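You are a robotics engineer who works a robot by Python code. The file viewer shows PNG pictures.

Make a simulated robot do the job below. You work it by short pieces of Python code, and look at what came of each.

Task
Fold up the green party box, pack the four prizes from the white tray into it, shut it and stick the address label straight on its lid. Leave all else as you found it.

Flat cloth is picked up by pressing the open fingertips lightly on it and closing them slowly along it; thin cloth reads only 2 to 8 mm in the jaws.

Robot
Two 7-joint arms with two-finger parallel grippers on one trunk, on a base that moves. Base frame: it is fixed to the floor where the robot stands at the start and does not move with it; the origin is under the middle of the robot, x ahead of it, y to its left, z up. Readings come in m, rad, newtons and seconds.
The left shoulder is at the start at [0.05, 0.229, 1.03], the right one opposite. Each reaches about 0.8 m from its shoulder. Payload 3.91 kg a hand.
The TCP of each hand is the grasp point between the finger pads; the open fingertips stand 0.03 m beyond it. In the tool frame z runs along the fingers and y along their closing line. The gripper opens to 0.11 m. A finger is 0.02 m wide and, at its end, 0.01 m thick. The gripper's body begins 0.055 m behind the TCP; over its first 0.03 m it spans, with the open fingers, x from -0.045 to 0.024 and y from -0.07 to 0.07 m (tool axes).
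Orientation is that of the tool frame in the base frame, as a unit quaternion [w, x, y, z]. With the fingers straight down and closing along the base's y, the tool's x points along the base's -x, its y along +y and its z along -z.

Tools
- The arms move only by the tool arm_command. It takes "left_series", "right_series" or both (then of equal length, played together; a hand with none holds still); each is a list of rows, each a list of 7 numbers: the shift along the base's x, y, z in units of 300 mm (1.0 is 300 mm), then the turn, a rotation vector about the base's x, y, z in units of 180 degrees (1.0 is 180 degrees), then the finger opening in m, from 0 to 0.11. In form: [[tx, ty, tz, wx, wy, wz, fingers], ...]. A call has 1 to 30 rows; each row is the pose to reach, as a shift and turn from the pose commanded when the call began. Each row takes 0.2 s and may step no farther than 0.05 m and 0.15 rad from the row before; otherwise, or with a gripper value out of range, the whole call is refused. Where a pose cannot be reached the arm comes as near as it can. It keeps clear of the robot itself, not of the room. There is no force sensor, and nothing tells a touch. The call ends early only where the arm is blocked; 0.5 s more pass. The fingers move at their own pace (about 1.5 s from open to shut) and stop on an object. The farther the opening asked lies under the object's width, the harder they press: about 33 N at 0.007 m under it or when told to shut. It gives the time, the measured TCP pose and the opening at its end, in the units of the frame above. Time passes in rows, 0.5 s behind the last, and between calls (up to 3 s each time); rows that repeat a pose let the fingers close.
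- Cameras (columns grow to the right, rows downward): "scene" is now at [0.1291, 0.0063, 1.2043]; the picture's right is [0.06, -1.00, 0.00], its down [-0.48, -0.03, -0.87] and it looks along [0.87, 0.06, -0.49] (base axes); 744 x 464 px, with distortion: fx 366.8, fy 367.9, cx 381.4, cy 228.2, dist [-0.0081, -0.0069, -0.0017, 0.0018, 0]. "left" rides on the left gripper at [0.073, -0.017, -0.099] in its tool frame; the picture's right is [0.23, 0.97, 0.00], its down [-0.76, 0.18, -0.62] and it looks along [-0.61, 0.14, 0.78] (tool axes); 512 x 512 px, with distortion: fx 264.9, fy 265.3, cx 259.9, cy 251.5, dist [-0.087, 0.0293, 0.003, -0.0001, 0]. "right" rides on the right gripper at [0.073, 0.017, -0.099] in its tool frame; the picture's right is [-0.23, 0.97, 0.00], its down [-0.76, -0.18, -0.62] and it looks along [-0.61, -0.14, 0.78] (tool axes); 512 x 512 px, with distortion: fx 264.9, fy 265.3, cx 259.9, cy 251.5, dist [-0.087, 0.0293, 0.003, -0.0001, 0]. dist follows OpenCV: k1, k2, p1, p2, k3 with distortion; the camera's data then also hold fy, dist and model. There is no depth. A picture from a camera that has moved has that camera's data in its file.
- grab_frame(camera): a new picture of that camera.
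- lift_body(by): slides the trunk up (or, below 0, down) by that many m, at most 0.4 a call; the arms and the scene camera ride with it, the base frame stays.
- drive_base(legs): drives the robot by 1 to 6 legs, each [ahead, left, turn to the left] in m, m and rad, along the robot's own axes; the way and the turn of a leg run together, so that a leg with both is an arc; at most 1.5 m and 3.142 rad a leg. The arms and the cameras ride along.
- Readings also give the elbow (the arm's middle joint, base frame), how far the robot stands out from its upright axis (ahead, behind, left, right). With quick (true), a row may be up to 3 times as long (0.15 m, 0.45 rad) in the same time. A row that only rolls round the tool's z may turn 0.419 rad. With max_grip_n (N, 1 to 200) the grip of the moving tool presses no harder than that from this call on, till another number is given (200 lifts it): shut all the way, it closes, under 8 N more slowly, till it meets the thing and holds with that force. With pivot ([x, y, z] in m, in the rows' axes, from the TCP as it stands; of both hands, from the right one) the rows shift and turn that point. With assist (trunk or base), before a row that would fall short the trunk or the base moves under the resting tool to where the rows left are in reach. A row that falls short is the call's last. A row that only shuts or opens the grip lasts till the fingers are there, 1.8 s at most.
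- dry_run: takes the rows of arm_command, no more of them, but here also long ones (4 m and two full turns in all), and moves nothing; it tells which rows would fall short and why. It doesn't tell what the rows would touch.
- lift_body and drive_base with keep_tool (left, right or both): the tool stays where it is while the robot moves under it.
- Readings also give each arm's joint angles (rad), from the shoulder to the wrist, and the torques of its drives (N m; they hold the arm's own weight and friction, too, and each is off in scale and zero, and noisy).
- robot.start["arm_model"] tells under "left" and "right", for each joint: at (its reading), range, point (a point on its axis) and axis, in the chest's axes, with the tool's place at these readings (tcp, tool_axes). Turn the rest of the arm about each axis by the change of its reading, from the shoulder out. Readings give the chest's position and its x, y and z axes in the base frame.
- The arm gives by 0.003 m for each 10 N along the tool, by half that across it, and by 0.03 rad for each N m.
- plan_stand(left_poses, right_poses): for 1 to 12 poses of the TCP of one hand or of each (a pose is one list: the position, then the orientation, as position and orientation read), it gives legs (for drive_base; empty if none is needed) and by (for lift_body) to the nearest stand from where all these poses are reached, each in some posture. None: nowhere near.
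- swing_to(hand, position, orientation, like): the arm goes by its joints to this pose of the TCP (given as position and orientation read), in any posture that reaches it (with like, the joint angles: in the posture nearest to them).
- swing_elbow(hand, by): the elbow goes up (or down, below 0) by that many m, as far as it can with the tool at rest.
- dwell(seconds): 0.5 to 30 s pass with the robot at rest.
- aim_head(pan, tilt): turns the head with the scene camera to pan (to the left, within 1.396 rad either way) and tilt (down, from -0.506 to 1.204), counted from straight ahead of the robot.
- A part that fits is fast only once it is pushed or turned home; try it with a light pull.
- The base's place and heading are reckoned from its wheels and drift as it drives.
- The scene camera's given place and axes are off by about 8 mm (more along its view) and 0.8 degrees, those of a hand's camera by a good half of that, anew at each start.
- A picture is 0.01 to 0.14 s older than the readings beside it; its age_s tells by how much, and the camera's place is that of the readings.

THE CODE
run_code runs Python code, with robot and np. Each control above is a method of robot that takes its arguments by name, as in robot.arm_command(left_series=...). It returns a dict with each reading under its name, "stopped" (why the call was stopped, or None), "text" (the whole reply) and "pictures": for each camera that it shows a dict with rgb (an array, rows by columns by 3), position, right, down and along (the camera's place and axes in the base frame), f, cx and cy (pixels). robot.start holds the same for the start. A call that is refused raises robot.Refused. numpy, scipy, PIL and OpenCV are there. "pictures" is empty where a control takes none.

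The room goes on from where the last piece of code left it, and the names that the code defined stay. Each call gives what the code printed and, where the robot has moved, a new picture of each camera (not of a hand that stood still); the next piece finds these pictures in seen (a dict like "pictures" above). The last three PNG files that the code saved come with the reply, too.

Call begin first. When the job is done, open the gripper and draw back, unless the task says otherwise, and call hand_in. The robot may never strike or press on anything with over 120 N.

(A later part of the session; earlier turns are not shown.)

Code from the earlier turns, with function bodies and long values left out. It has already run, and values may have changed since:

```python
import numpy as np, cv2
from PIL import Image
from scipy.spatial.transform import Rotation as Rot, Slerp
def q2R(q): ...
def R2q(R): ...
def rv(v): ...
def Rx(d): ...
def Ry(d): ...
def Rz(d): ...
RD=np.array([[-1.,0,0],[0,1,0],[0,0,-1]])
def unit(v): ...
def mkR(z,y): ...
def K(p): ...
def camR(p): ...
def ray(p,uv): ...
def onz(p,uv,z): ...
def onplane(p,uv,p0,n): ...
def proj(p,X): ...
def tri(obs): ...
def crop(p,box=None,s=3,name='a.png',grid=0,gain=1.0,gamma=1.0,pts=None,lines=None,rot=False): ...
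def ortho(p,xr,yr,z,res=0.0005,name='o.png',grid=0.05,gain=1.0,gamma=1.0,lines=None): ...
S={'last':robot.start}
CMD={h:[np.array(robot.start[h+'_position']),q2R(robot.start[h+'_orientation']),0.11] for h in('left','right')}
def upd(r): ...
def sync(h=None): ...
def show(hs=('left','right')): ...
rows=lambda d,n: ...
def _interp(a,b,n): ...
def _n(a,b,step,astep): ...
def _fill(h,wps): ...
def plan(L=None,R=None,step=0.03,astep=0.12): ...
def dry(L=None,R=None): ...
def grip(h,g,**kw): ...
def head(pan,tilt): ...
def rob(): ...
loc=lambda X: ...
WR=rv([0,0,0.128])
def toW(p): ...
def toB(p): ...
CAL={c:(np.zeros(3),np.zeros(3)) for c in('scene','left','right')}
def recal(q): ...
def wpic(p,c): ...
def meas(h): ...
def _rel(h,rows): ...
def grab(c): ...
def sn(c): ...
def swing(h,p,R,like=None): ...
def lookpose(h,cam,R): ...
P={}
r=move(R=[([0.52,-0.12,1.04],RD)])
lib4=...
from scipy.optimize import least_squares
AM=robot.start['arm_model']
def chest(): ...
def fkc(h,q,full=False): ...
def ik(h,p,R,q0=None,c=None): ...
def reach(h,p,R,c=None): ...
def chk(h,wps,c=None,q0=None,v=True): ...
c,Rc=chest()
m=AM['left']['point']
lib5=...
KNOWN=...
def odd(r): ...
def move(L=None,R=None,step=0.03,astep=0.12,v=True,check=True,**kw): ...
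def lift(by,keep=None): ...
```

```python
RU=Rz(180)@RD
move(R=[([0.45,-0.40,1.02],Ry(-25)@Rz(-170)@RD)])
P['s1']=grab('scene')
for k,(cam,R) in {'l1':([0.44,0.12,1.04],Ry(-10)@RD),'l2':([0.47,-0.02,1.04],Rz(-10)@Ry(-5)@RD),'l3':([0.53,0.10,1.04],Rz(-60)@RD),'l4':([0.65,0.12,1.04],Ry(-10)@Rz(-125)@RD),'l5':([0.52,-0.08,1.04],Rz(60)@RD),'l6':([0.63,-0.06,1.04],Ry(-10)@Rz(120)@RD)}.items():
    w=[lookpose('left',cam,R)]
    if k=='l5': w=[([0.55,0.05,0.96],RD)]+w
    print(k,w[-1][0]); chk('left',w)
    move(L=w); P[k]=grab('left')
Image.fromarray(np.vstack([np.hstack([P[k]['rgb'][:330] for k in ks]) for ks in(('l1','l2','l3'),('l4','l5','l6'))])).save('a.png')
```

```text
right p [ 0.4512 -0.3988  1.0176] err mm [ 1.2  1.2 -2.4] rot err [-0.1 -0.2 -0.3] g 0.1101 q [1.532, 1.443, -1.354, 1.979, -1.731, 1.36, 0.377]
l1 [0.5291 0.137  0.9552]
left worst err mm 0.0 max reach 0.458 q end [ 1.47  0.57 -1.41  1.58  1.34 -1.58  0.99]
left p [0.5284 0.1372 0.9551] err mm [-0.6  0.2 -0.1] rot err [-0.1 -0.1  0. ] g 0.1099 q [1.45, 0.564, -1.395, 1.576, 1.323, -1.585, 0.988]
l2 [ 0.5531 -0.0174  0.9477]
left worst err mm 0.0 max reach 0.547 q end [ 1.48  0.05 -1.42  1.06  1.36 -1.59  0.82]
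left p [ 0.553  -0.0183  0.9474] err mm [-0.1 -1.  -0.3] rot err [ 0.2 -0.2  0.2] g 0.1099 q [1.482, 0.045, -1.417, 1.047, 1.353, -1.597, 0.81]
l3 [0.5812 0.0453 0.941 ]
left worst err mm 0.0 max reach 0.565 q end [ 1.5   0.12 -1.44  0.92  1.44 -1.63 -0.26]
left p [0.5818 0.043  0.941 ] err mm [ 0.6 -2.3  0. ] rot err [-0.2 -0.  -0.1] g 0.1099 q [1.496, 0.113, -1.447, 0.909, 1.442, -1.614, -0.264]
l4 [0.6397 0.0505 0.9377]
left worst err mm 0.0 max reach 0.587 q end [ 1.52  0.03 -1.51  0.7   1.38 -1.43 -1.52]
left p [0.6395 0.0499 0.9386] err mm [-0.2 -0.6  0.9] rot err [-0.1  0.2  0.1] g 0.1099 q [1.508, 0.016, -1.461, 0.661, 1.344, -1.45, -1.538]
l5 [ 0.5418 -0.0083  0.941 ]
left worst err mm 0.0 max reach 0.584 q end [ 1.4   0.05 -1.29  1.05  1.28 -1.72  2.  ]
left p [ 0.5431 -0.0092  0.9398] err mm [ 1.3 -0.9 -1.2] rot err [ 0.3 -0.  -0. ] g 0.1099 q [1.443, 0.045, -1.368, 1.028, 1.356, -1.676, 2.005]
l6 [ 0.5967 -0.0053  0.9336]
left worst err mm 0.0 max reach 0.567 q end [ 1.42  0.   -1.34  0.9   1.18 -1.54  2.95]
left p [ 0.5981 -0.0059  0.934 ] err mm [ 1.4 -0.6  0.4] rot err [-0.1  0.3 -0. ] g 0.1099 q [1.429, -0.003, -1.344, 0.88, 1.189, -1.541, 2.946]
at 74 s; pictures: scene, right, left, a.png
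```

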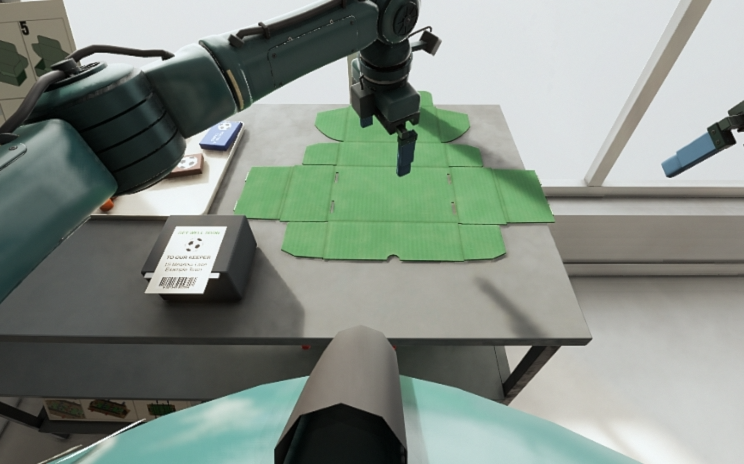

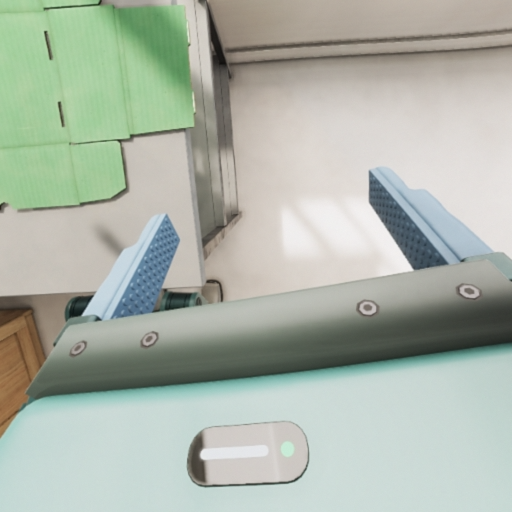

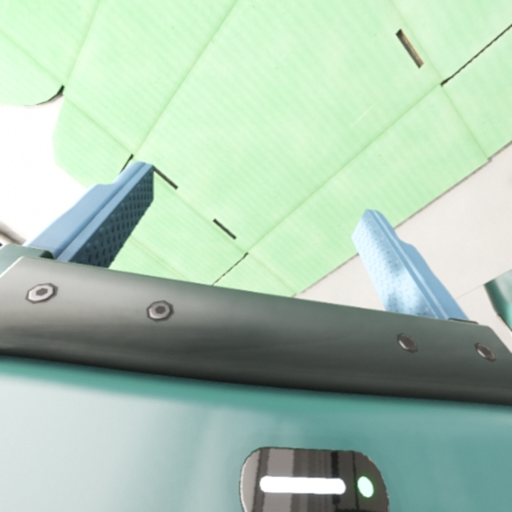

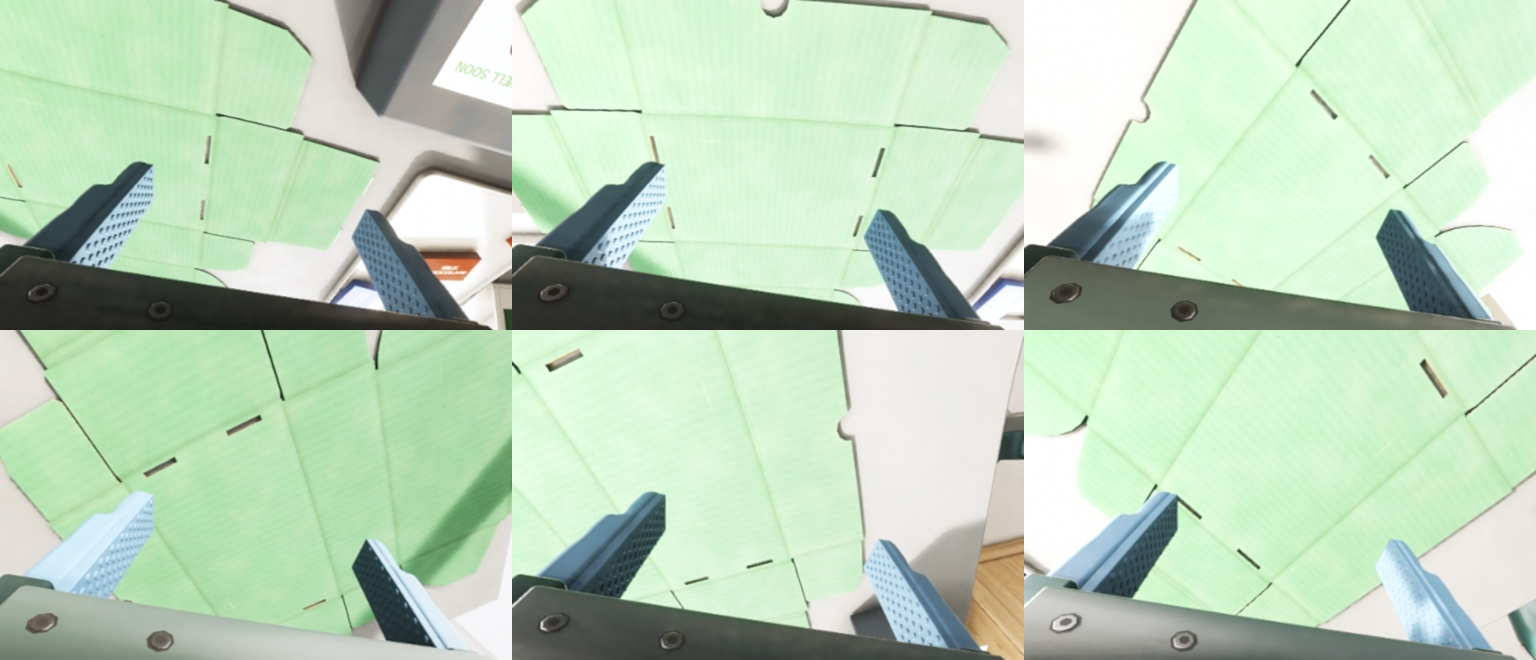

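```python
move(L=[([0.5,0.2,1.0],RD),([0.42,0.36,1.03],RD)])
MASK={}
m=np.ones((512,512),np.uint8); cv2.fillPoly(m,[np.array([(0,400),(60,315),(82,310),(118,245),(135,238),(150,210),(168,208),(185,238),(160,308),(405,265),(363,205),(363,163),(390,160),(412,185),(432,186),(495,248),(512,250),(512,512),(0,512)])],0); MASK['right']=m
m=np.ones((512,512),np.uint8); cv2.fillPoly(m,[np.array([(0,242),(22,240),(90,180),(110,178),(132,157),(159,158),(159,202),(117,265),(380,305),(347,238),(364,204),(385,206),(404,235),(420,240),(472,315),(512,322),(512,512),(0,512)])],0); MASK['left']=m
MASK['scene']=np.ones((464,744),np.uint8)
slots0=np.array([[0.589,0.092,0.80],[0.670,0.092,0.80],[0.586,-0.132,0.80],[0.667,-0.133,0.80]])
def slotc(p,X):
    res=0.0004;h=0.028
    a=ortho(p,(X[0]-h,X[0]+h),(X[1]-0.016,X[1]+0.016),X[2],res,None,0).astype(float)
    q=dict(p); q['rgb']=np.dstack([MASK[p['cam']]*255]*3); mk=ortho(q,(X[0]-h,X[0]+h),(X[1]-0.016,X[1]+0.016),X[2],res,None,0)[...,0]
    g=a[...,1]-a[...,0]; g0=np.median(g); G0=np.median(a[...,1])
    w=np.clip(1-g/g0,0,1); w=np.maximum(w,np.clip(1-a[...,1]/G0,0,1))
    n,lab,st,ce=cv2.connectedComponentsWithStats(((w>0.45)&(mk>128)).astype(np.uint8))
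    best=None
    for i in range(1,n):
        if 0.024<st[i,3]*res<0.038 and st[i,2]*res<0.011:
            reg=cv2.dilate((lab==i).astype(np.uint8),np.ones((5,5)))>0
            if mk[reg].min()<200: continue
            yy,xx=np.nonzero(lab==i)
            best=np.array([X[0]+h-yy.mean()*res,X[1]+0.016-xx.mean()*res,X[2]])
    return best
OBS=[]
for k,p in P.items():
    for j,X in enumerate(slots0):
        b=slotc(p,X)
        if b is not None: OBS.append((k,j,proj(p,b)[0])); print(k,j,np.round((b-X)[:2]*1000,1),end=' | ')
    print()
```

```text
left p [0.4216 0.3602 1.0311] err mm [1.6 0.2 1.1] rot err [ 0.2 -0.   0. ] g 0.1099 q [1.482, 1.201, -1.199, 1.824, 1.611, -1.859, 0.62]
s0 0 [-0.1  0.5] | s0 1 [ 0.3 -0.2] | s0 2 [-0.6  0.4] | s0 3 [-0.5  0.4] | 
r0 0 [-6.9 -6. ] | r0 2 [-3.3  4.9] | r0 3 [-7.9  6.3] | 
r1 0 [-13.9 -12.1] | r1 2 [-10.4   0.5] | r1 3 [-14.9   1.8] | 
r2 0 [-10.1 -10.9] | r2 2 [-7.1  4.4] | r2 3 [-12.8   5.6] | 
r3 0 [-13.7  -5.5] | r3 2 [-10.3  11.2] | r3 3 [-15.1  12.5] | 
r4 1 [-16.  -14.7] | r4 2 [-8.5  1.3] | r4 3 [-14.1   2.5] | 
code19:12: RuntimeWarning: divide by zero encountered in divide
  w=np.clip(1-g/g0,0,1); w=np.maximum(w,np.clip(1-a[...,1]/G0,0,1))
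code19:12: RuntimeWarning: invalid value encountered in divide
  w=np.clip(1-g/g0,0,1); w=np.maximum(w,np.clip(1-a[...,1]/G0,0,1))
r5 2 [-13.8   2.1] | 
r6 1 [-6.4  0.1] | r6 2 [ 2.8 14.8] | r6 3 [-3.4 15.3] | 
r7 0 [  8.1 -12.8] | r7 2 [11.8  5.1] | r7 3 [5.5 6.4] | 
r8 2 [ 6.6 -4.6] | r8 3 [ 2.  -3.4] | 
s1 0 [0.1 0.1] | s1 1 [ 0.1 -0.8] | s1 2 [-0.6 -0.1] | s1 3 [-0.2 -0.1] | 
l1 0 [-15.4  -4.3] | l1 3 [-14.9   8.5] | 
l2 0 [-14.1 -11.1] | 
l3 0 [-10.5   2.1] | l3 1 [-14.3   2.7] | l3 2 [-6.3 11.7] | 
l4 0 [2.7 2.4] | l4 1 [-0.9  2.9] | l4 3 [ 2.4 13.8] | 
l5 3 [-7.2 -6.5] | 
l6 2 [10.1 -6.6] |
at 79 s; pictures: scene, left
```

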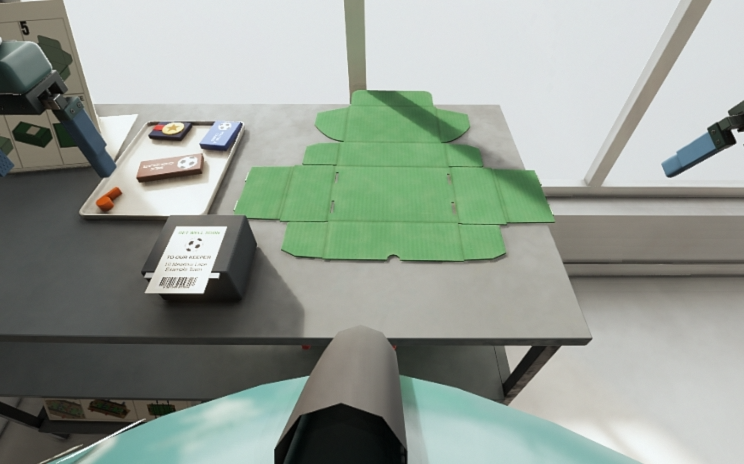

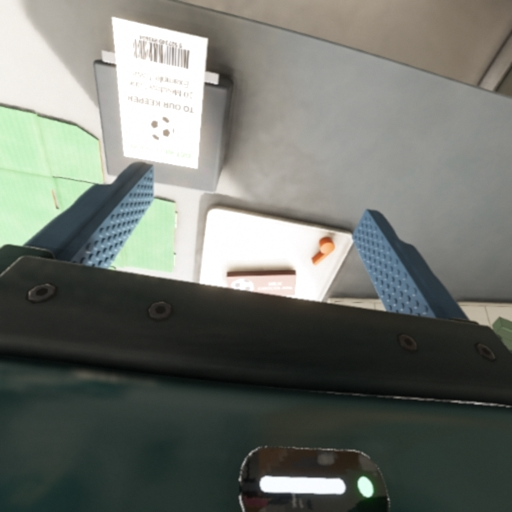

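```python
import warnings; warnings.simplefilter('ignore')
cams=['scene','left','right']
def bundle(OBS,X0):
    def unpack(x):
        for i,c in enumerate(cams): CAL[c]=(x[6*i:6*i+3],x[6*i+3:6*i+6])
        for p in P.values(): recal(p)
        return np.c_[x[19:].reshape(-1,2),np.full(len(X0),x[18])]
    def f(x):
        X=unpack(x); r=[proj(P[k],X[j])[0]-uv for k,j,uv in OBS]
        pr=np.concatenate([np.r_[x[6*i:6*i+3]/(0.008 if i==0 else 0.004),x[6*i+3:6*i+6]/(0.012 if i==0 else 0.007)] for i in range(3)])
        return np.r_[np.concatenate(r)/0.6,pr]
    x0=np.r_[np.zeros(18),X0[0,2],X0[:,:2].ravel()]
    s=least_squares(f,x0,loss='soft_l1',x_scale=0.001); X=unpack(s.x)
    cov=np.linalg.inv(s.jac.T@s.jac)
    print('rms px',np.sqrt(np.mean(s.fun[:-18]**2))*0.6,'sd z',np.sqrt(cov[18,18])); print(X)
    for c in cams: print(c,CAL[c][0]*1000,np.degrees(CAL[c][1]))
    return X,s
X,s=bundle(OBS,slots0)
OBS=[]
for k,p in P.items():
    for j,Xj in enumerate(X):
        b=slotc(p,Xj)
        if b is not None: OBS.append((k,j,proj(p,b)[0])); print(k,j,np.round((b-Xj)[:2]*1000,1),end=' | ')
    print()
X,s=bundle(OBS,X)
```

```text
rms px 0.8278867335764246 sd z 0.0011530880150059876
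[[ 0.5884  0.088   0.7852]
 [ 0.6691  0.0881  0.7852]
 [ 0.587  -0.1344  0.7852]
 [ 0.6676 -0.1346  0.7852]]
scene [ 3.1581  5.5542 15.7698] [-0.3092  0.0087 -0.3787]
left [1.2889 5.3273 9.2349] [ 0.3579 -0.3134  0.3523]
right [-2.8184  4.5403  0.5702] [ 0.0241 -0.2753  0.3839]
s0 0 [0.2 0.5] | s0 1 [0. 0.] | s0 2 [ 0.  -0.1] | s0 3 [-0.2 -0.4] | 
r0 0 [0.2 0.5] | r0 2 [ 0.2 -0.2] | r0 3 [-0.3 -0.2] | 
r1 0 [-0.4 -1.8] | r1 2 [-0.3 -1.5] | r1 3 [-0.3 -1.8] | 
r2 0 [0.6 0.6] | r2 2 [0.2 0.6] | r2 3 [-0.1  0.3] | 
r3 0 [-0.4  2. ] | r3 1 [-1.1  1.4] | r3 2 [-0.3  1.4] | r3 3 [-0.5  1.3] | 
r4 1 [0.3 0.1] | r4 2 [0.3 0.3] | r4 3 [0.4 0.1] | 
r5 1 [-1.9 -1.5] | r5 2 [-1.7 -0.4] | r5 3 [-2.5 -0.6] | 
r6 1 [-0.2  1.3] | r6 2 [-0.1  2.1] | r6 3 [-0.5  1.6] | 
r7 0 [0. 0.] | r7 2 [0.5 0.7] | r7 3 [0.1 0.6] | 
r8 1 [ 0.2 -0.1] | r8 2 [-0.2  0.3] | r8 3 [0.1 0. ] | 
s1 0 [0.3 0.4] | s1 1 [-0.4 -0.3] | s1 2 [ 0.1 -0. ] | s1 3 [ 0.  -0.2] | 
l1 0 [-1.8  0.3] | l1 1 [-3. -0.] | l1 3 [-0.5 -0.1] | 
l2 0 [ 0.4 -1.3] | l2 1 [ 2.1 -1.8] | 
l3 0 [-1.3  0.2] | l3 1 [-1.7  0. ] | l3 2 [-0.5 -0.5] | 
l4 0 [-0.9 -1.9] | l4 1 [-0.9 -2.2] | l4 3 [-0.6 -0.6] | 
l5 0 [-0.9 -1.1] | l5 1 [-0.3 -1. ] | l5 3 [-0.5 -0.3] | 
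l6 0 [ 0.5 -2.4] | l6 2 [ 1.2 -1.4] | 
rms px 0.8497076029799221 sd z 0.0009869024064303323
[[ 0.5883  0.0879  0.7836]
 [ 0.6691  0.0883  0.7836]
 [ 0.5873 -0.1345  0.7836]
 [ 0.668  -0.1346  0.7836]]
scene [ 3.7014  6.4549 16.5267] [-0.3136 -0.0331 -0.468 ]
left [0.2237 4.3692 9.3297] [ 0.1863 -0.0759  0.3235]
right [-3.3137  3.2675  1.0329] [-0.1521 -0.1694  0.3547]
at 79 s; pictures: none, as the robot has not moved
```

```python
def fingerlines(p,R,g):
    L=[]
    for s in(1,-1):
        y=s*g/2
        L.append([p+R@np.array(v) for v in[(0.01,y,-0.055),(0.01,y,0.03),(-0.01,y,0.03),(-0.01,y,-0.055)]])
        L.append([p+R@np.array(v) for v in[(0.01,y,0.03),(0.01,y+s*0.01,0.03),(-0.01,y+s*0.01,0.03),(-0.01,y,0.03)]])
    return L
a=crop(P['r6'],(70,140,500,330),3.5,None,lines=fingerlines(*P['r6']['hands']['right']),grid=20)
b=crop(P['l3'],(40,140,470,330),3.5,None,lines=fingerlines(*P['l3']['hands']['left']),grid=20)
Image.fromarray(np.vstack([a,b])).save('a.png')
p=sn('scene')
a=crop(p,(0,40,160,200),5,None,lines=fingerlines(*p['hands']['left']),grid=20,gamma=0.7)
b=crop(p,(584,60,744,220),5,None,lines=fingerlines(*p['hands']['right']),grid=20,gamma=0.7)
Image.fromarray(np.hstack([a,b])).save('b.png')
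```

```text
at 79 s; pictures: a.png, b.png
```

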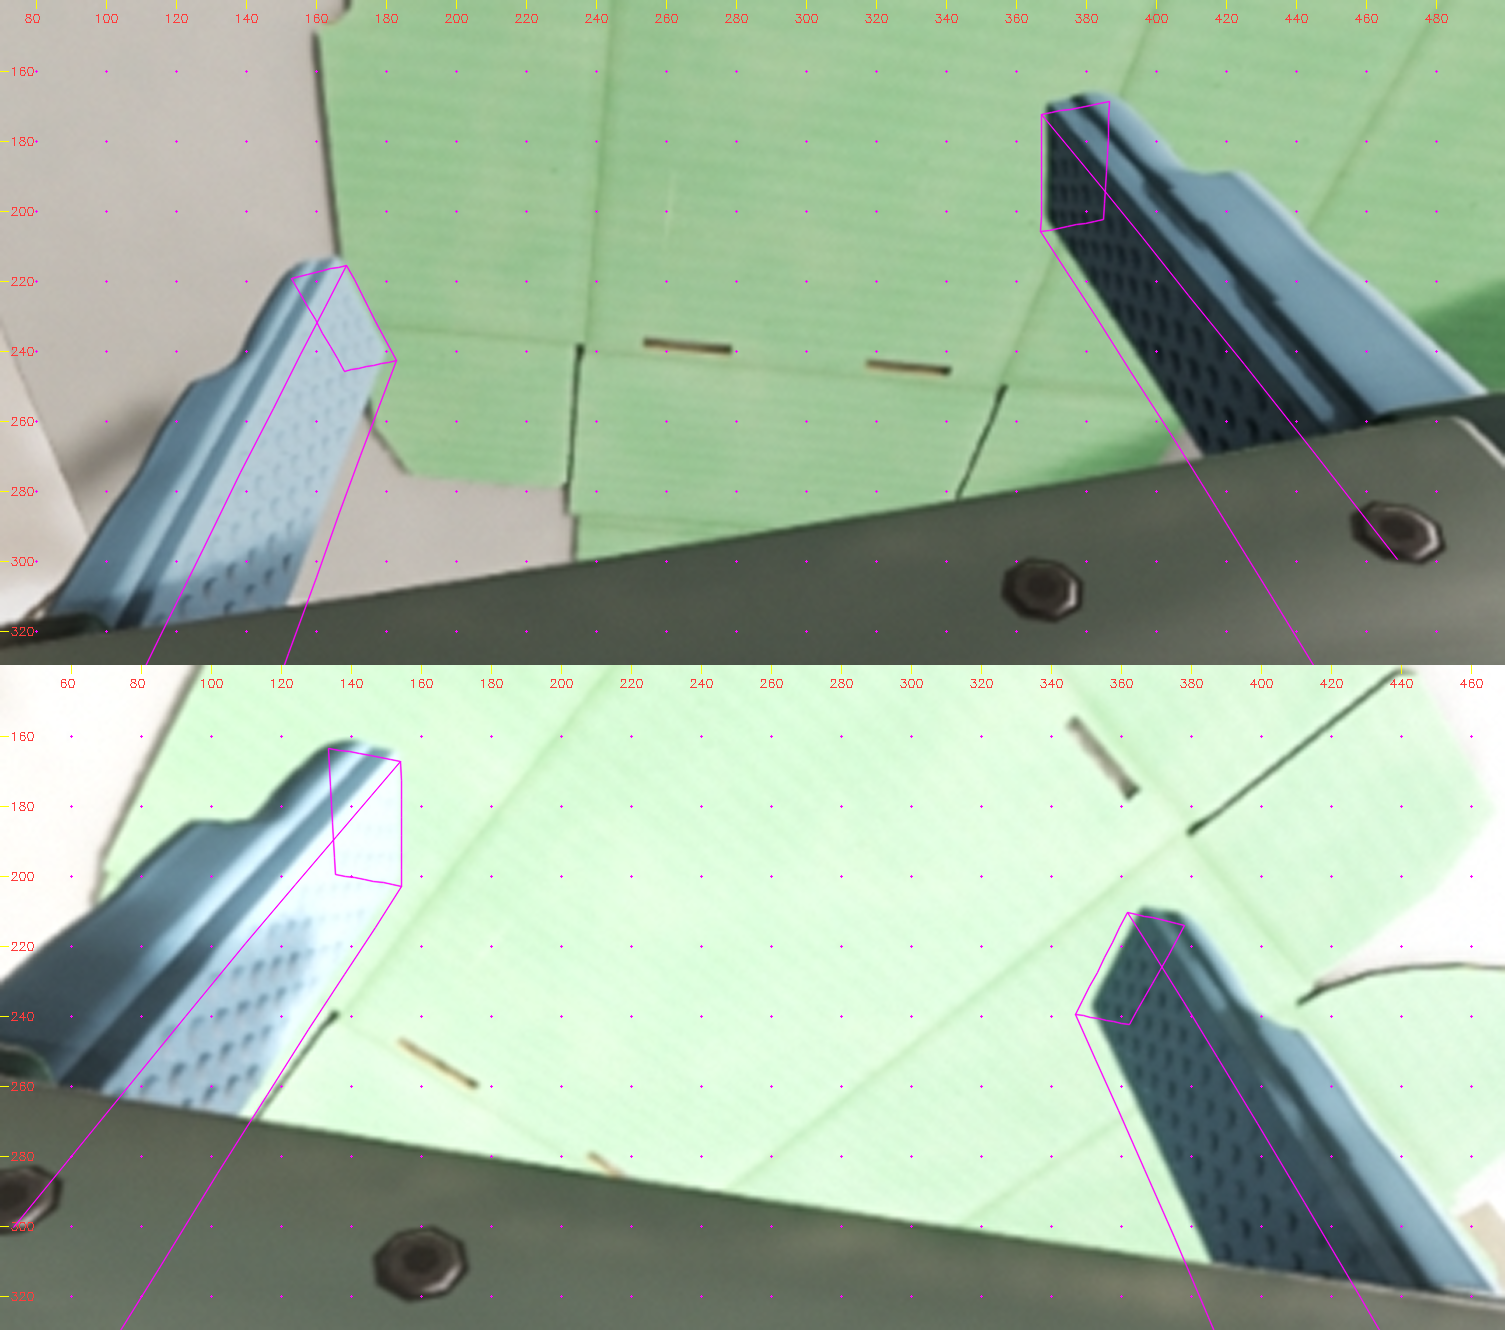

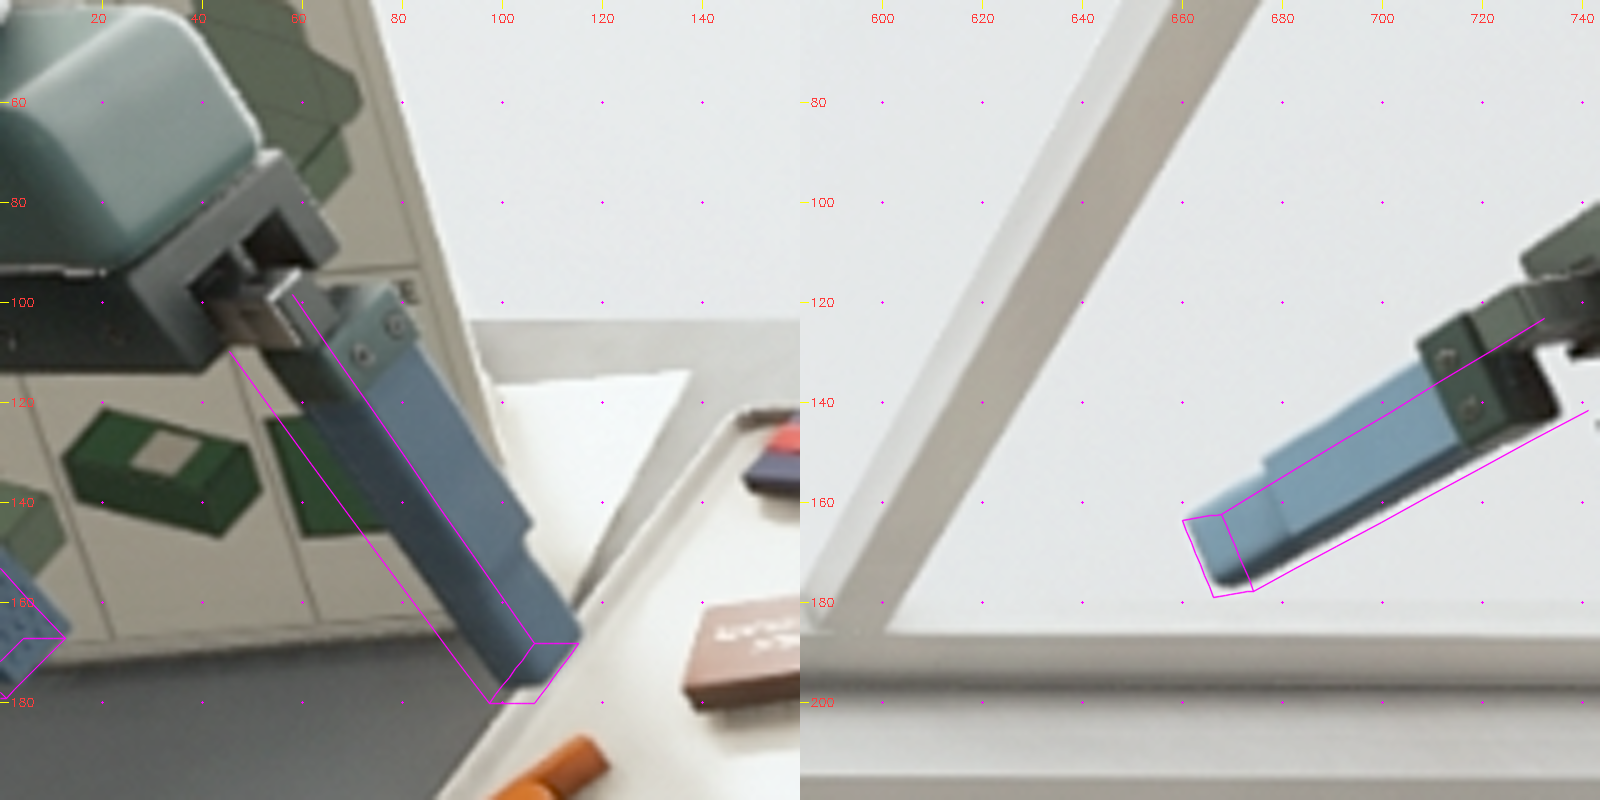

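```python
FO={'right':[((0.0097,-0.055,0.03),(166.5,213.5)),((-0.0097,-0.055,0.03),(180,238.5)),((0.0097,0.055,0.03),(369,169.5)),((-0.0097,0.055,0.03),(369,202.5))],
    'left':[((0.0097,-0.055,0.03),(151.5,164.5)),((-0.0097,-0.055,0.03),(153.5,200)),((0.0097,0.055,0.03),(365.5,209.5)),((-0.0097,0.055,0.03),(351.5,237))]}
def bundle(OBS,X0):
    def unpack(x):
        for i,c in enumerate(cams): CAL[c]=(x[6*i:6*i+3],x[6*i+3:6*i+6])
        for p in P.values(): recal(p)
        return np.c_[x[19:].reshape(-1,2),np.full(len(X0),x[18])]
    def f(x):
        X=unpack(x); r=[proj(P[k],X[j])[0]-uv for k,j,uv in OBS]
        for h in FO:
            for k in ([h[0]+str(i) for i in(2,3,5,6)]):
                p,R,g=P[k]['hands'][h]
                for t,uv in FO[h]: r.append((proj(P[k],p+R@np.array(t))[0]-uv)*0.4)
        pr=np.concatenate([np.r_[x[6*i:6*i+3]/(0.012 if i==0 else 0.006),x[6*i+3:6*i+6]/(0.012 if i==0 else 0.007)] for i in range(3)])
        return np.r_[np.concatenate(r)/0.8,pr]
    x0=np.r_[np.zeros(18),X0[0,2],X0[:,:2].ravel()]
    s=least_squares(f,x0,loss='soft_l1',x_scale=0.001); X=unpack(s.x)
    print('rms px',np.sqrt(np.mean(s.fun[:-18]**2))*0.8); print(X)
    for c in cams: print(c,CAL[c][0]*1000,np.degrees(CAL[c][1]))
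    return X,s
X,s=bundle(OBS,X); ZB=X[0,2]
ortho(P['s1'],(0.3,1.05),(-0.35,0.6),ZB,res=0.0006,name='a.png')
ortho(P['r8'],(0.55,0.85),(-0.33,0.17),ZB,res=0.0003,name='b.png',grid=0.02)
ortho(P['r2'],(0.45,0.75),(-0.33,0.17),ZB,res=0.0003,name='c.png',grid=0.02)
```

```text
rms px 0.8171467471142573
[[ 0.5882  0.0875  0.783 ]
 [ 0.6688  0.0878  0.783 ]
 [ 0.5874 -0.1343  0.783 ]
 [ 0.6678 -0.1342  0.783 ]]
scene [ 3.9533  7.1036 19.0286] [-0.2935 -0.0428 -0.464 ]
left [-0.2926  5.1114 11.2105] [ 0.4704 -0.0577  0.4101]
right [-4.086   2.9158  2.5841] [-0.0961 -0.0301  0.3676]
at 79 s; pictures: a.png, b.png, c.png
```

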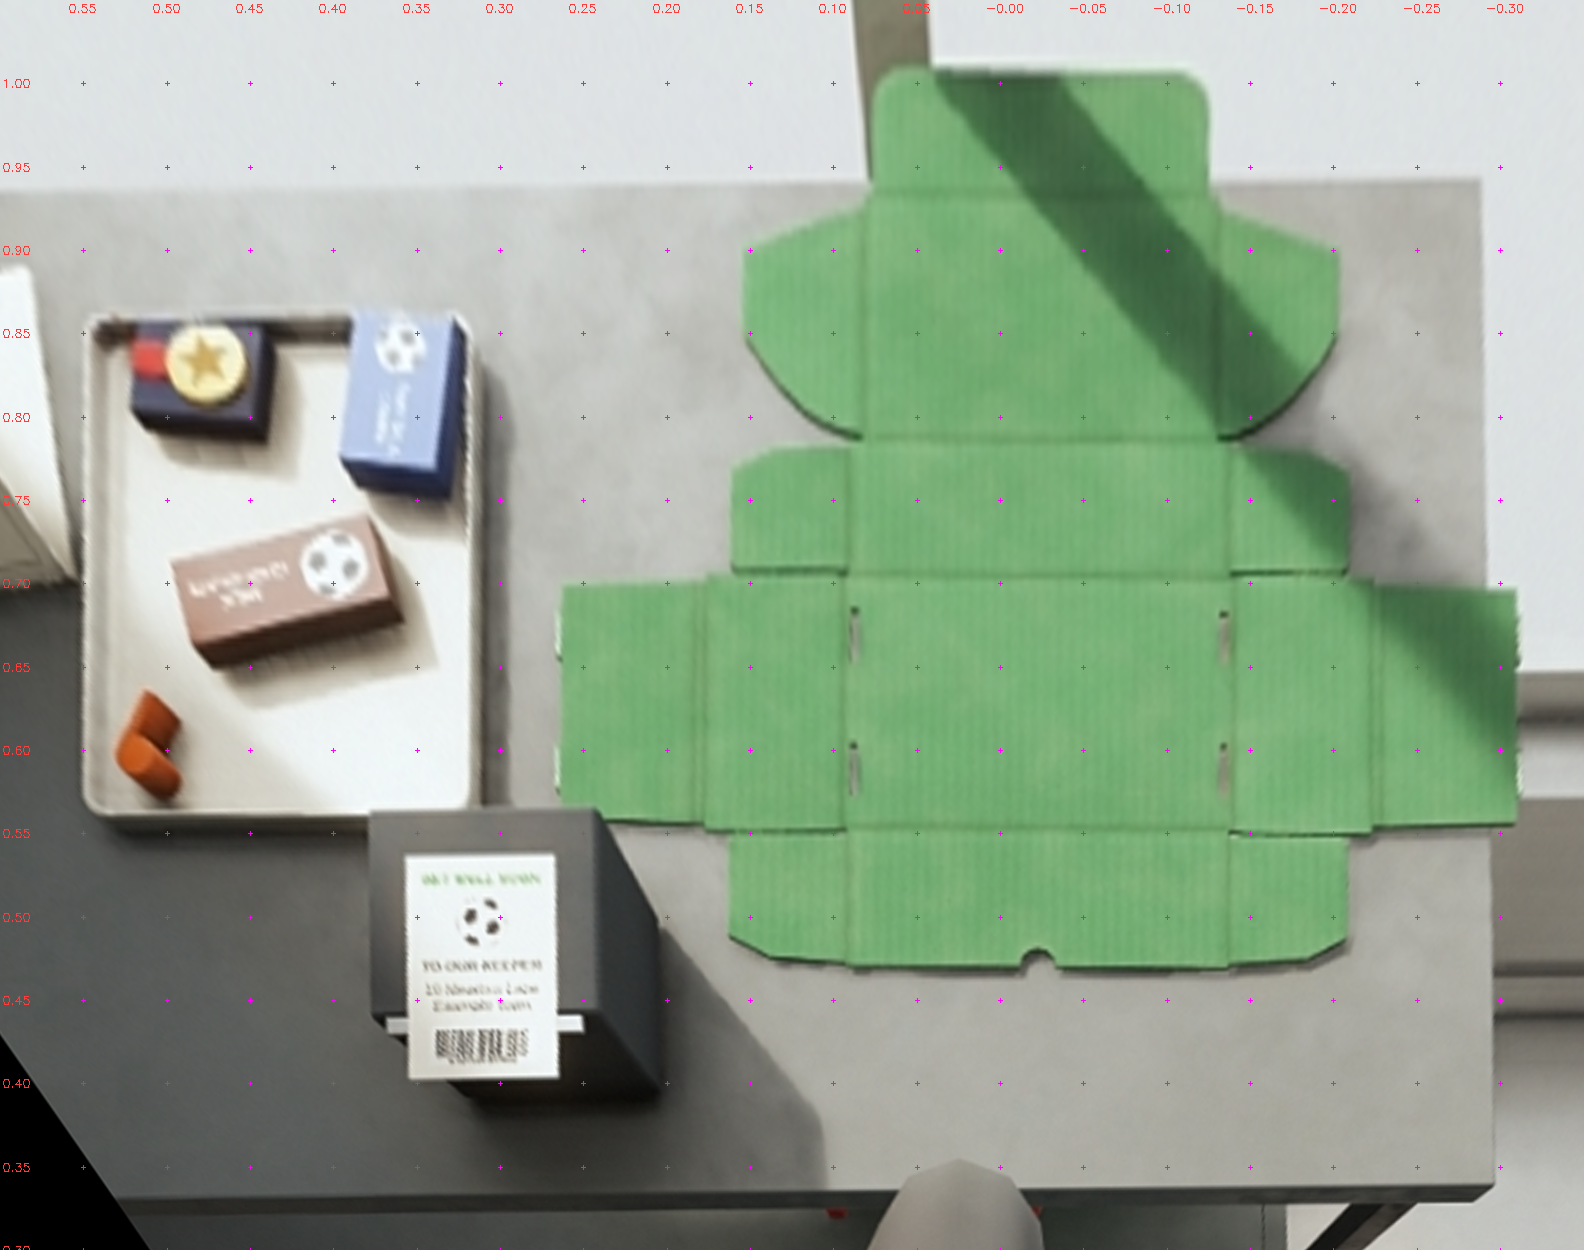

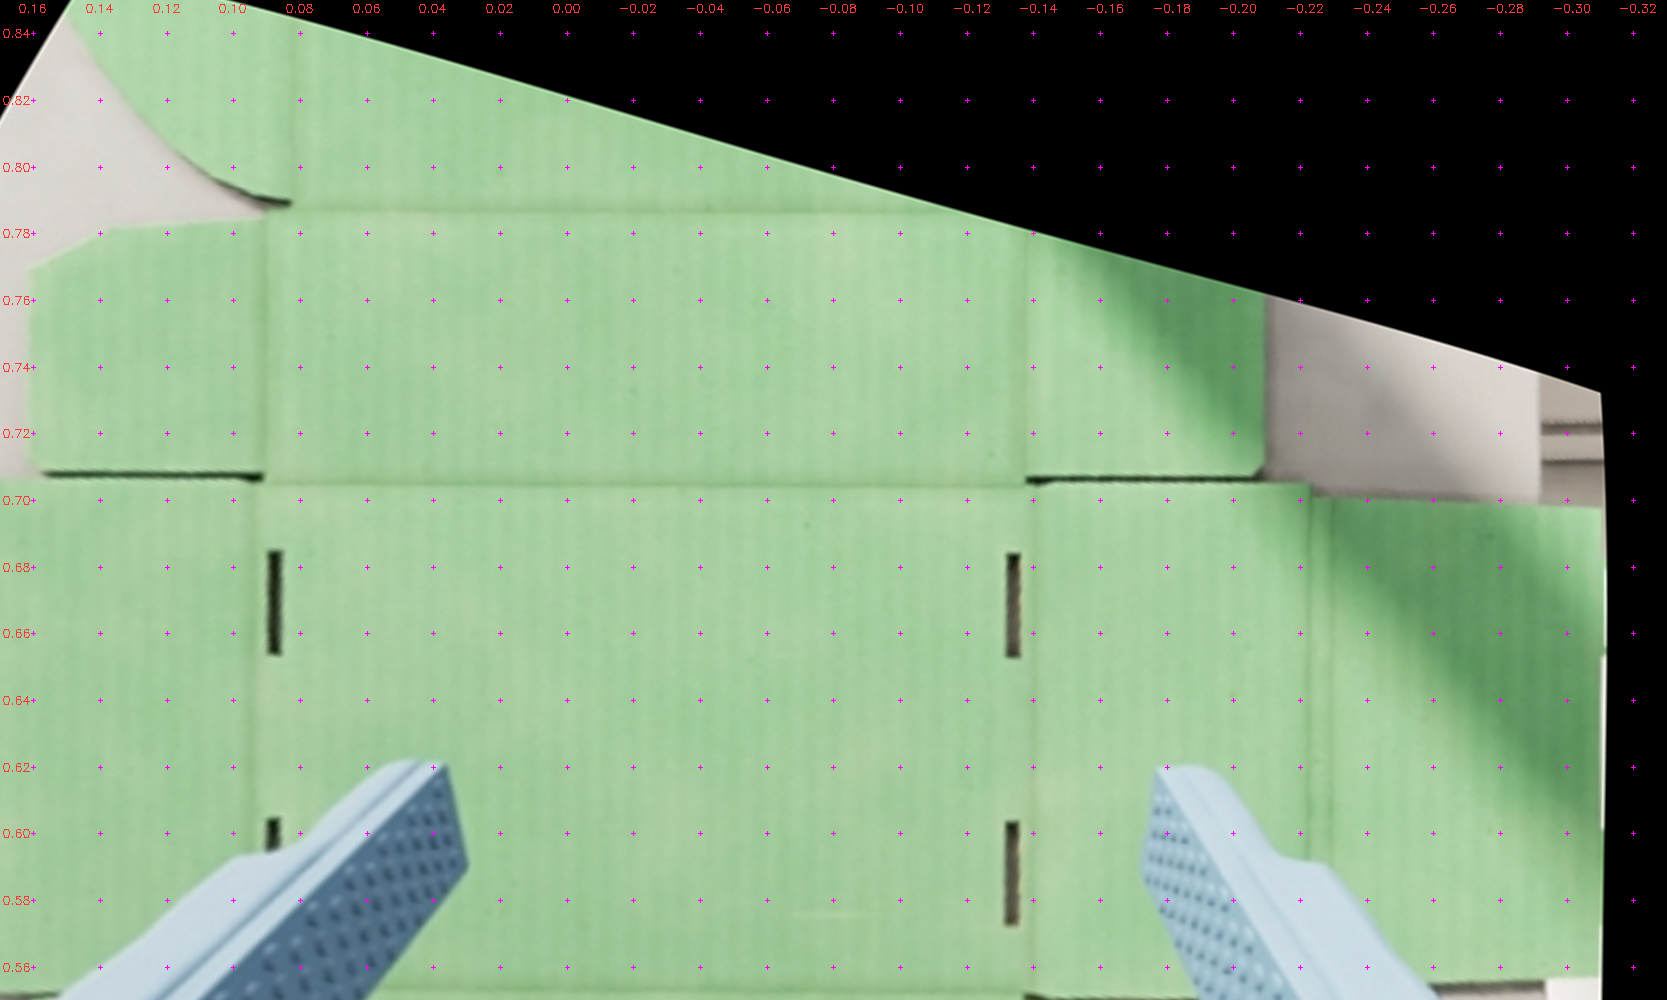

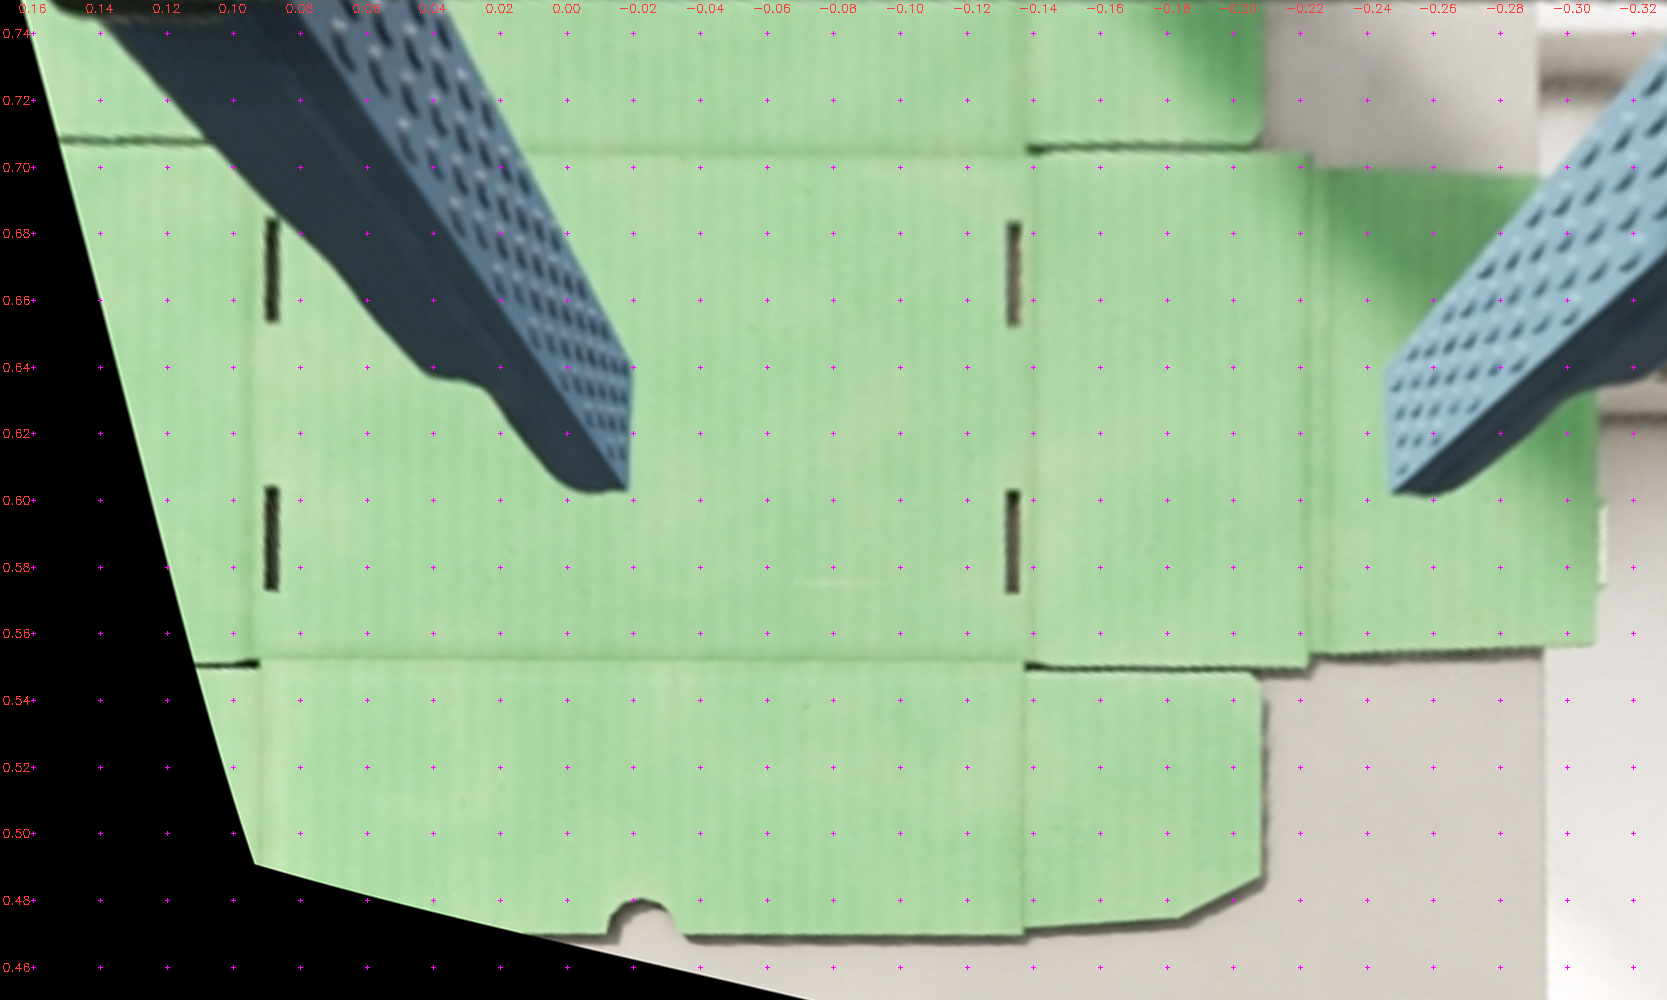

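```python
lib6 = r'''
def tip(t,R,off=(0,0,0.03)): return np.array(t,float)-R@np.array(off,float)
def tq(h): return np.array(S['last'][h+'_joint torques'])
def force(h,t0):
    T,RT,pts,axs=fkc(h,S['last'][h+'_joint angles'],True); T=T+RT[:,2]*0.03
    J=np.cross(axs,T-pts); w=np.array([1,1,1,1,1.5,1.5,1.5])
    return -np.linalg.lstsq(J*w[:,None],(tq(h)-t0)*w,rcond=None)[0]
def tipz(h):
    p,R=meas(h); return p+R[:,2]*0.03
'''
open('lib6.py','w').write(lib6); exec(lib6)
move(R=[([0.50,-0.20,0.98],RU),(tip([0.585,-0.05,0.82],RU),RU)])
move(R=[(tip([0.585,-0.05,0.792],RU),RU)],step=0.01); t0=tq('right')
for z in (0.789,0.787,0.785,0.784,0.783,0.782,0.781,0.780):
    move(R=[(tip([0.585,-0.05,z],RU),RU)],v=False); F=force('right',t0); print(z,tipz('right'),np.round(F,1),tq('right'))
    if F[2]>9: break
```

```text
right p [ 0.5881 -0.0486  0.8477] err mm [ 3.1  1.4 -2.3] rot err [-0.3  0.1  0.1] g 0.1101 q [1.347, 0.052, -1.518, 0.75, -1.756, 1.442, 0.707]
right p [ 0.5886 -0.0492  0.8202] err mm [ 3.6  0.8 -1.8] rot err [-0.3  0.   0.1] g 0.1101 q [1.306, 0.03, -1.531, 0.693, -1.768, 1.393, 0.675]
0.789 [ 0.5887 -0.0499  0.7874] [ 0.1 -0.9  0.3] [16.33 -1.28  4.74  0.39 -0.13 -0.08  0.05]
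0.787 [ 0.5888 -0.0513  0.7856] [-0.  -0.8  0.3] [16.46 -1.25  4.55  0.38 -0.17 -0.1   0.05]
0.785 [ 0.5877 -0.0507  0.7836] [ 0.3 -0.9  0.2] [16.4  -1.22  4.6   0.68 -0.12 -0.1   0.06]
0.784 [ 0.5877 -0.0505  0.7836] [ 0.6 -0.7 -0.2] [16.46 -1.08  4.75  0.72 -0.06 -0.04  0.07]
0.783 [ 0.5867 -0.0502  0.7828] [ 0.6 -1.1  1.4] [15.55 -1.05  4.55  1.03  0.01 -0.15  0.05]
0.782 [ 0.5866 -0.0501  0.7827] [-0.7 -2.   4.8] [14.21 -1.62  4.3   0.29 -0.12 -0.35  0.07]
0.781 [ 0.5866 -0.0501  0.7827] [ 0.  -1.4  3.5] [14.74 -1.31  4.03  0.78 -0.07 -0.24  0.09]
0.78 [ 0.5866 -0.0501  0.7827] [-1.1 -0.7  8.6] [12.32 -0.14  3.27  0.22 -0.21 -0.41 -0.02]
at 87 s; pictures: scene, right
```

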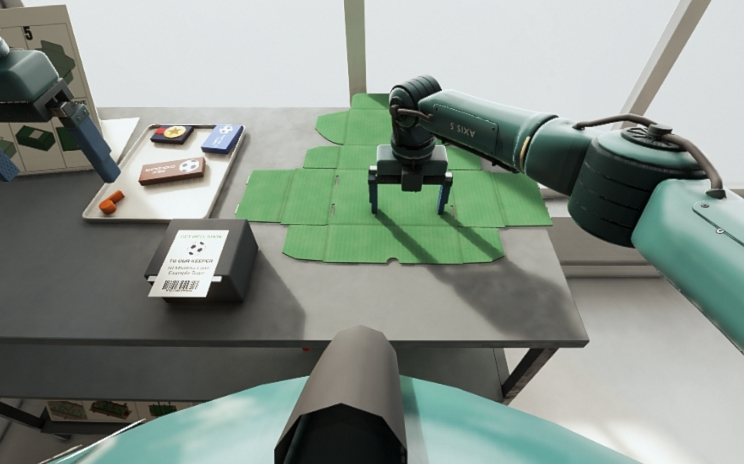

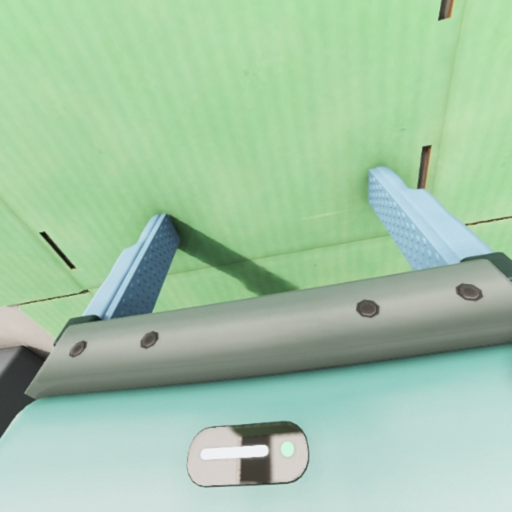

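```python
move(R=[(tip([0.585,-0.165,0.780],RU),RU)],step=0.008); print(force('right',t0))
p=grab('scene'); ortho(p,(0.3,1.05),(-0.45,0.4),ZB,res=0.0007,name='a.png')
```

```text
right p [ 0.5865 -0.1615  0.8122] err mm [1.5 3.5 2.2] rot err [0.  0.  0.1] g 0.1096 q [1.286, 0.337, -1.525, 0.925, -1.758, 1.37, 0.6]
[-0.4029  4.6453 11.7137]
at 90 s; pictures: scene, right, a.png
```

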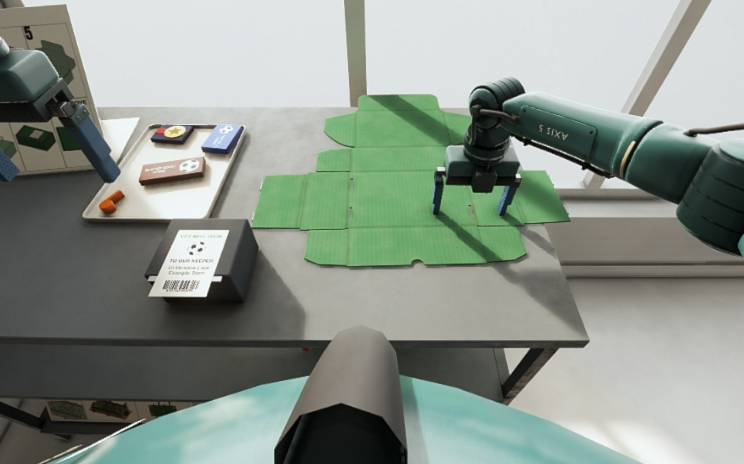

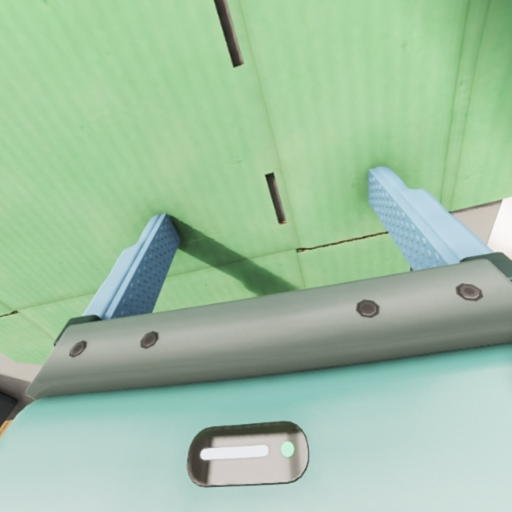

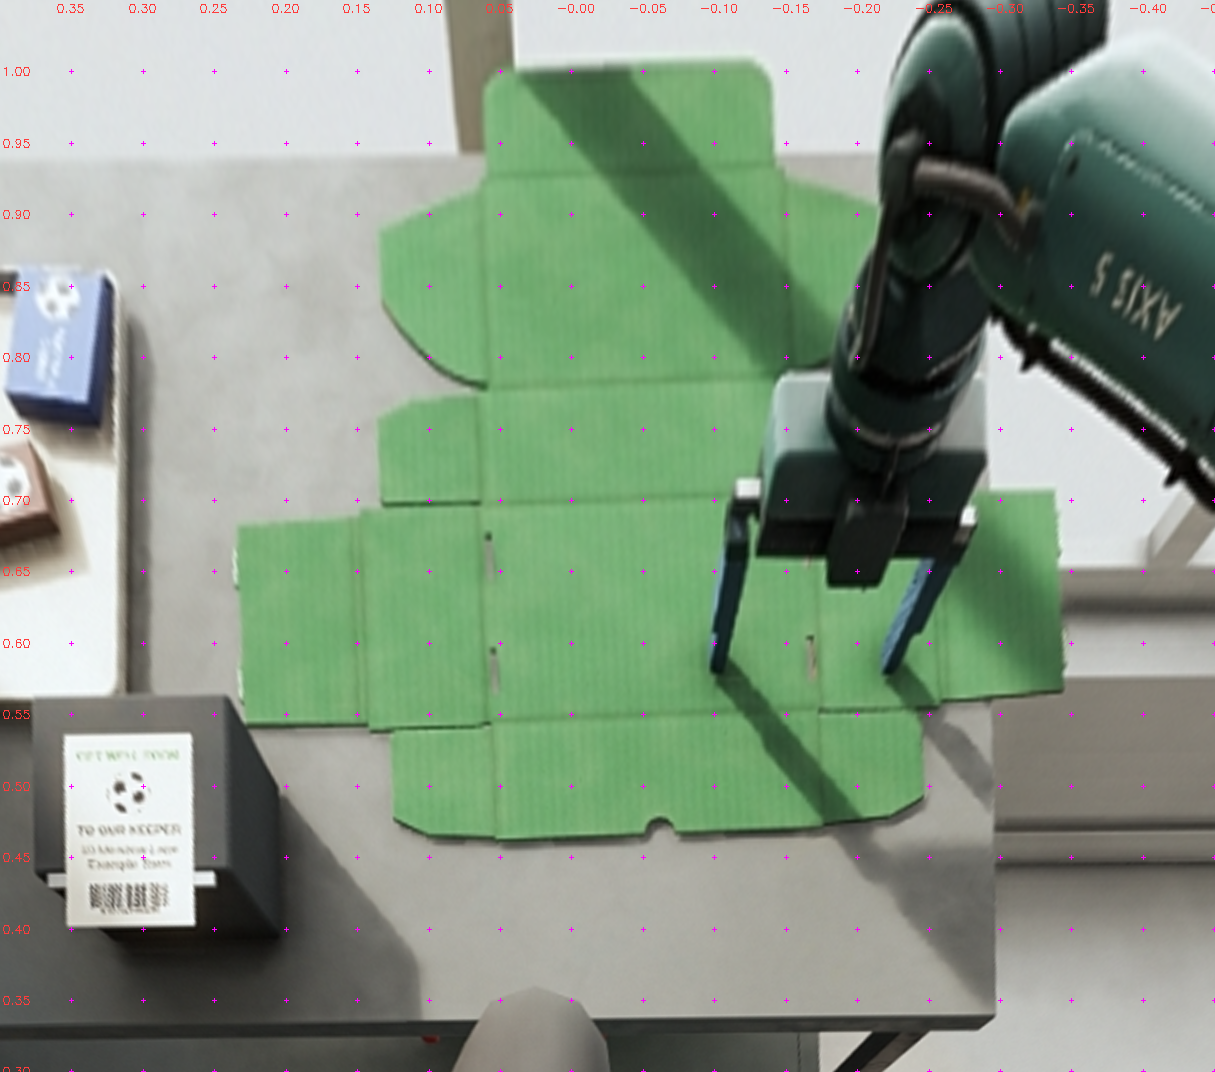

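```python
move(R=[(tip([0.585,-0.165,0.85],RU),RU)])
Rp=mkR([np.cos(np.radians(35)),np.sin(np.radians(35)),0],[0,0,-1]); print(Rp)
w=[(tip([0.55,-0.42,0.92],RU),RU,0.04),(tip([0.53,-0.41,0.86],Rp),Rp),(tip([0.54,-0.38,0.7815],Rp),Rp)]
o=chk('right',w); print([np.round(x[2],2) for x in o[::4]])
```

```text
right p [ 0.5877 -0.1657  0.8803] err mm [ 2.7 -0.7  0.3] rot err [-0.1  0.   0. ] g 0.1101 q [1.389, 0.391, -1.496, 1.038, -1.719, 1.492, 0.648]
[[ 0.5736  0.      0.8192]
 [-0.8192  0.      0.5736]
 [ 0.     -1.      0.    ]]
right worst err mm 0.1 max reach 0.555 q end [ 0.32  0.92 -0.8   0.99  0.22  0.9  -0.84]
[array([ 1.4 ,  0.47, -1.49,  1.11, -1.71,  1.5 ,  0.63]), array([ 1.43,  0.73, -1.46,  1.2 , -1.67,  1.55,  0.46]), array([ 1.48,  0.91, -1.44,  1.12, -1.65,  1.6 ,  0.21]), array([ 1.28,  1.12, -1.29,  1.24, -1.35,  1.28,  0.25]), array([ 0.97,  1.27, -1.17,  1.31, -0.87,  0.9 ,  0.07]), array([ 0.53,  1.28, -0.95,  1.31, -0.12,  0.73, -0.46]), array([ 0.27,  1.08, -0.76,  1.18,  0.28,  0.83, -0.8 ])]
at 91 s; pictures: scene, right
```

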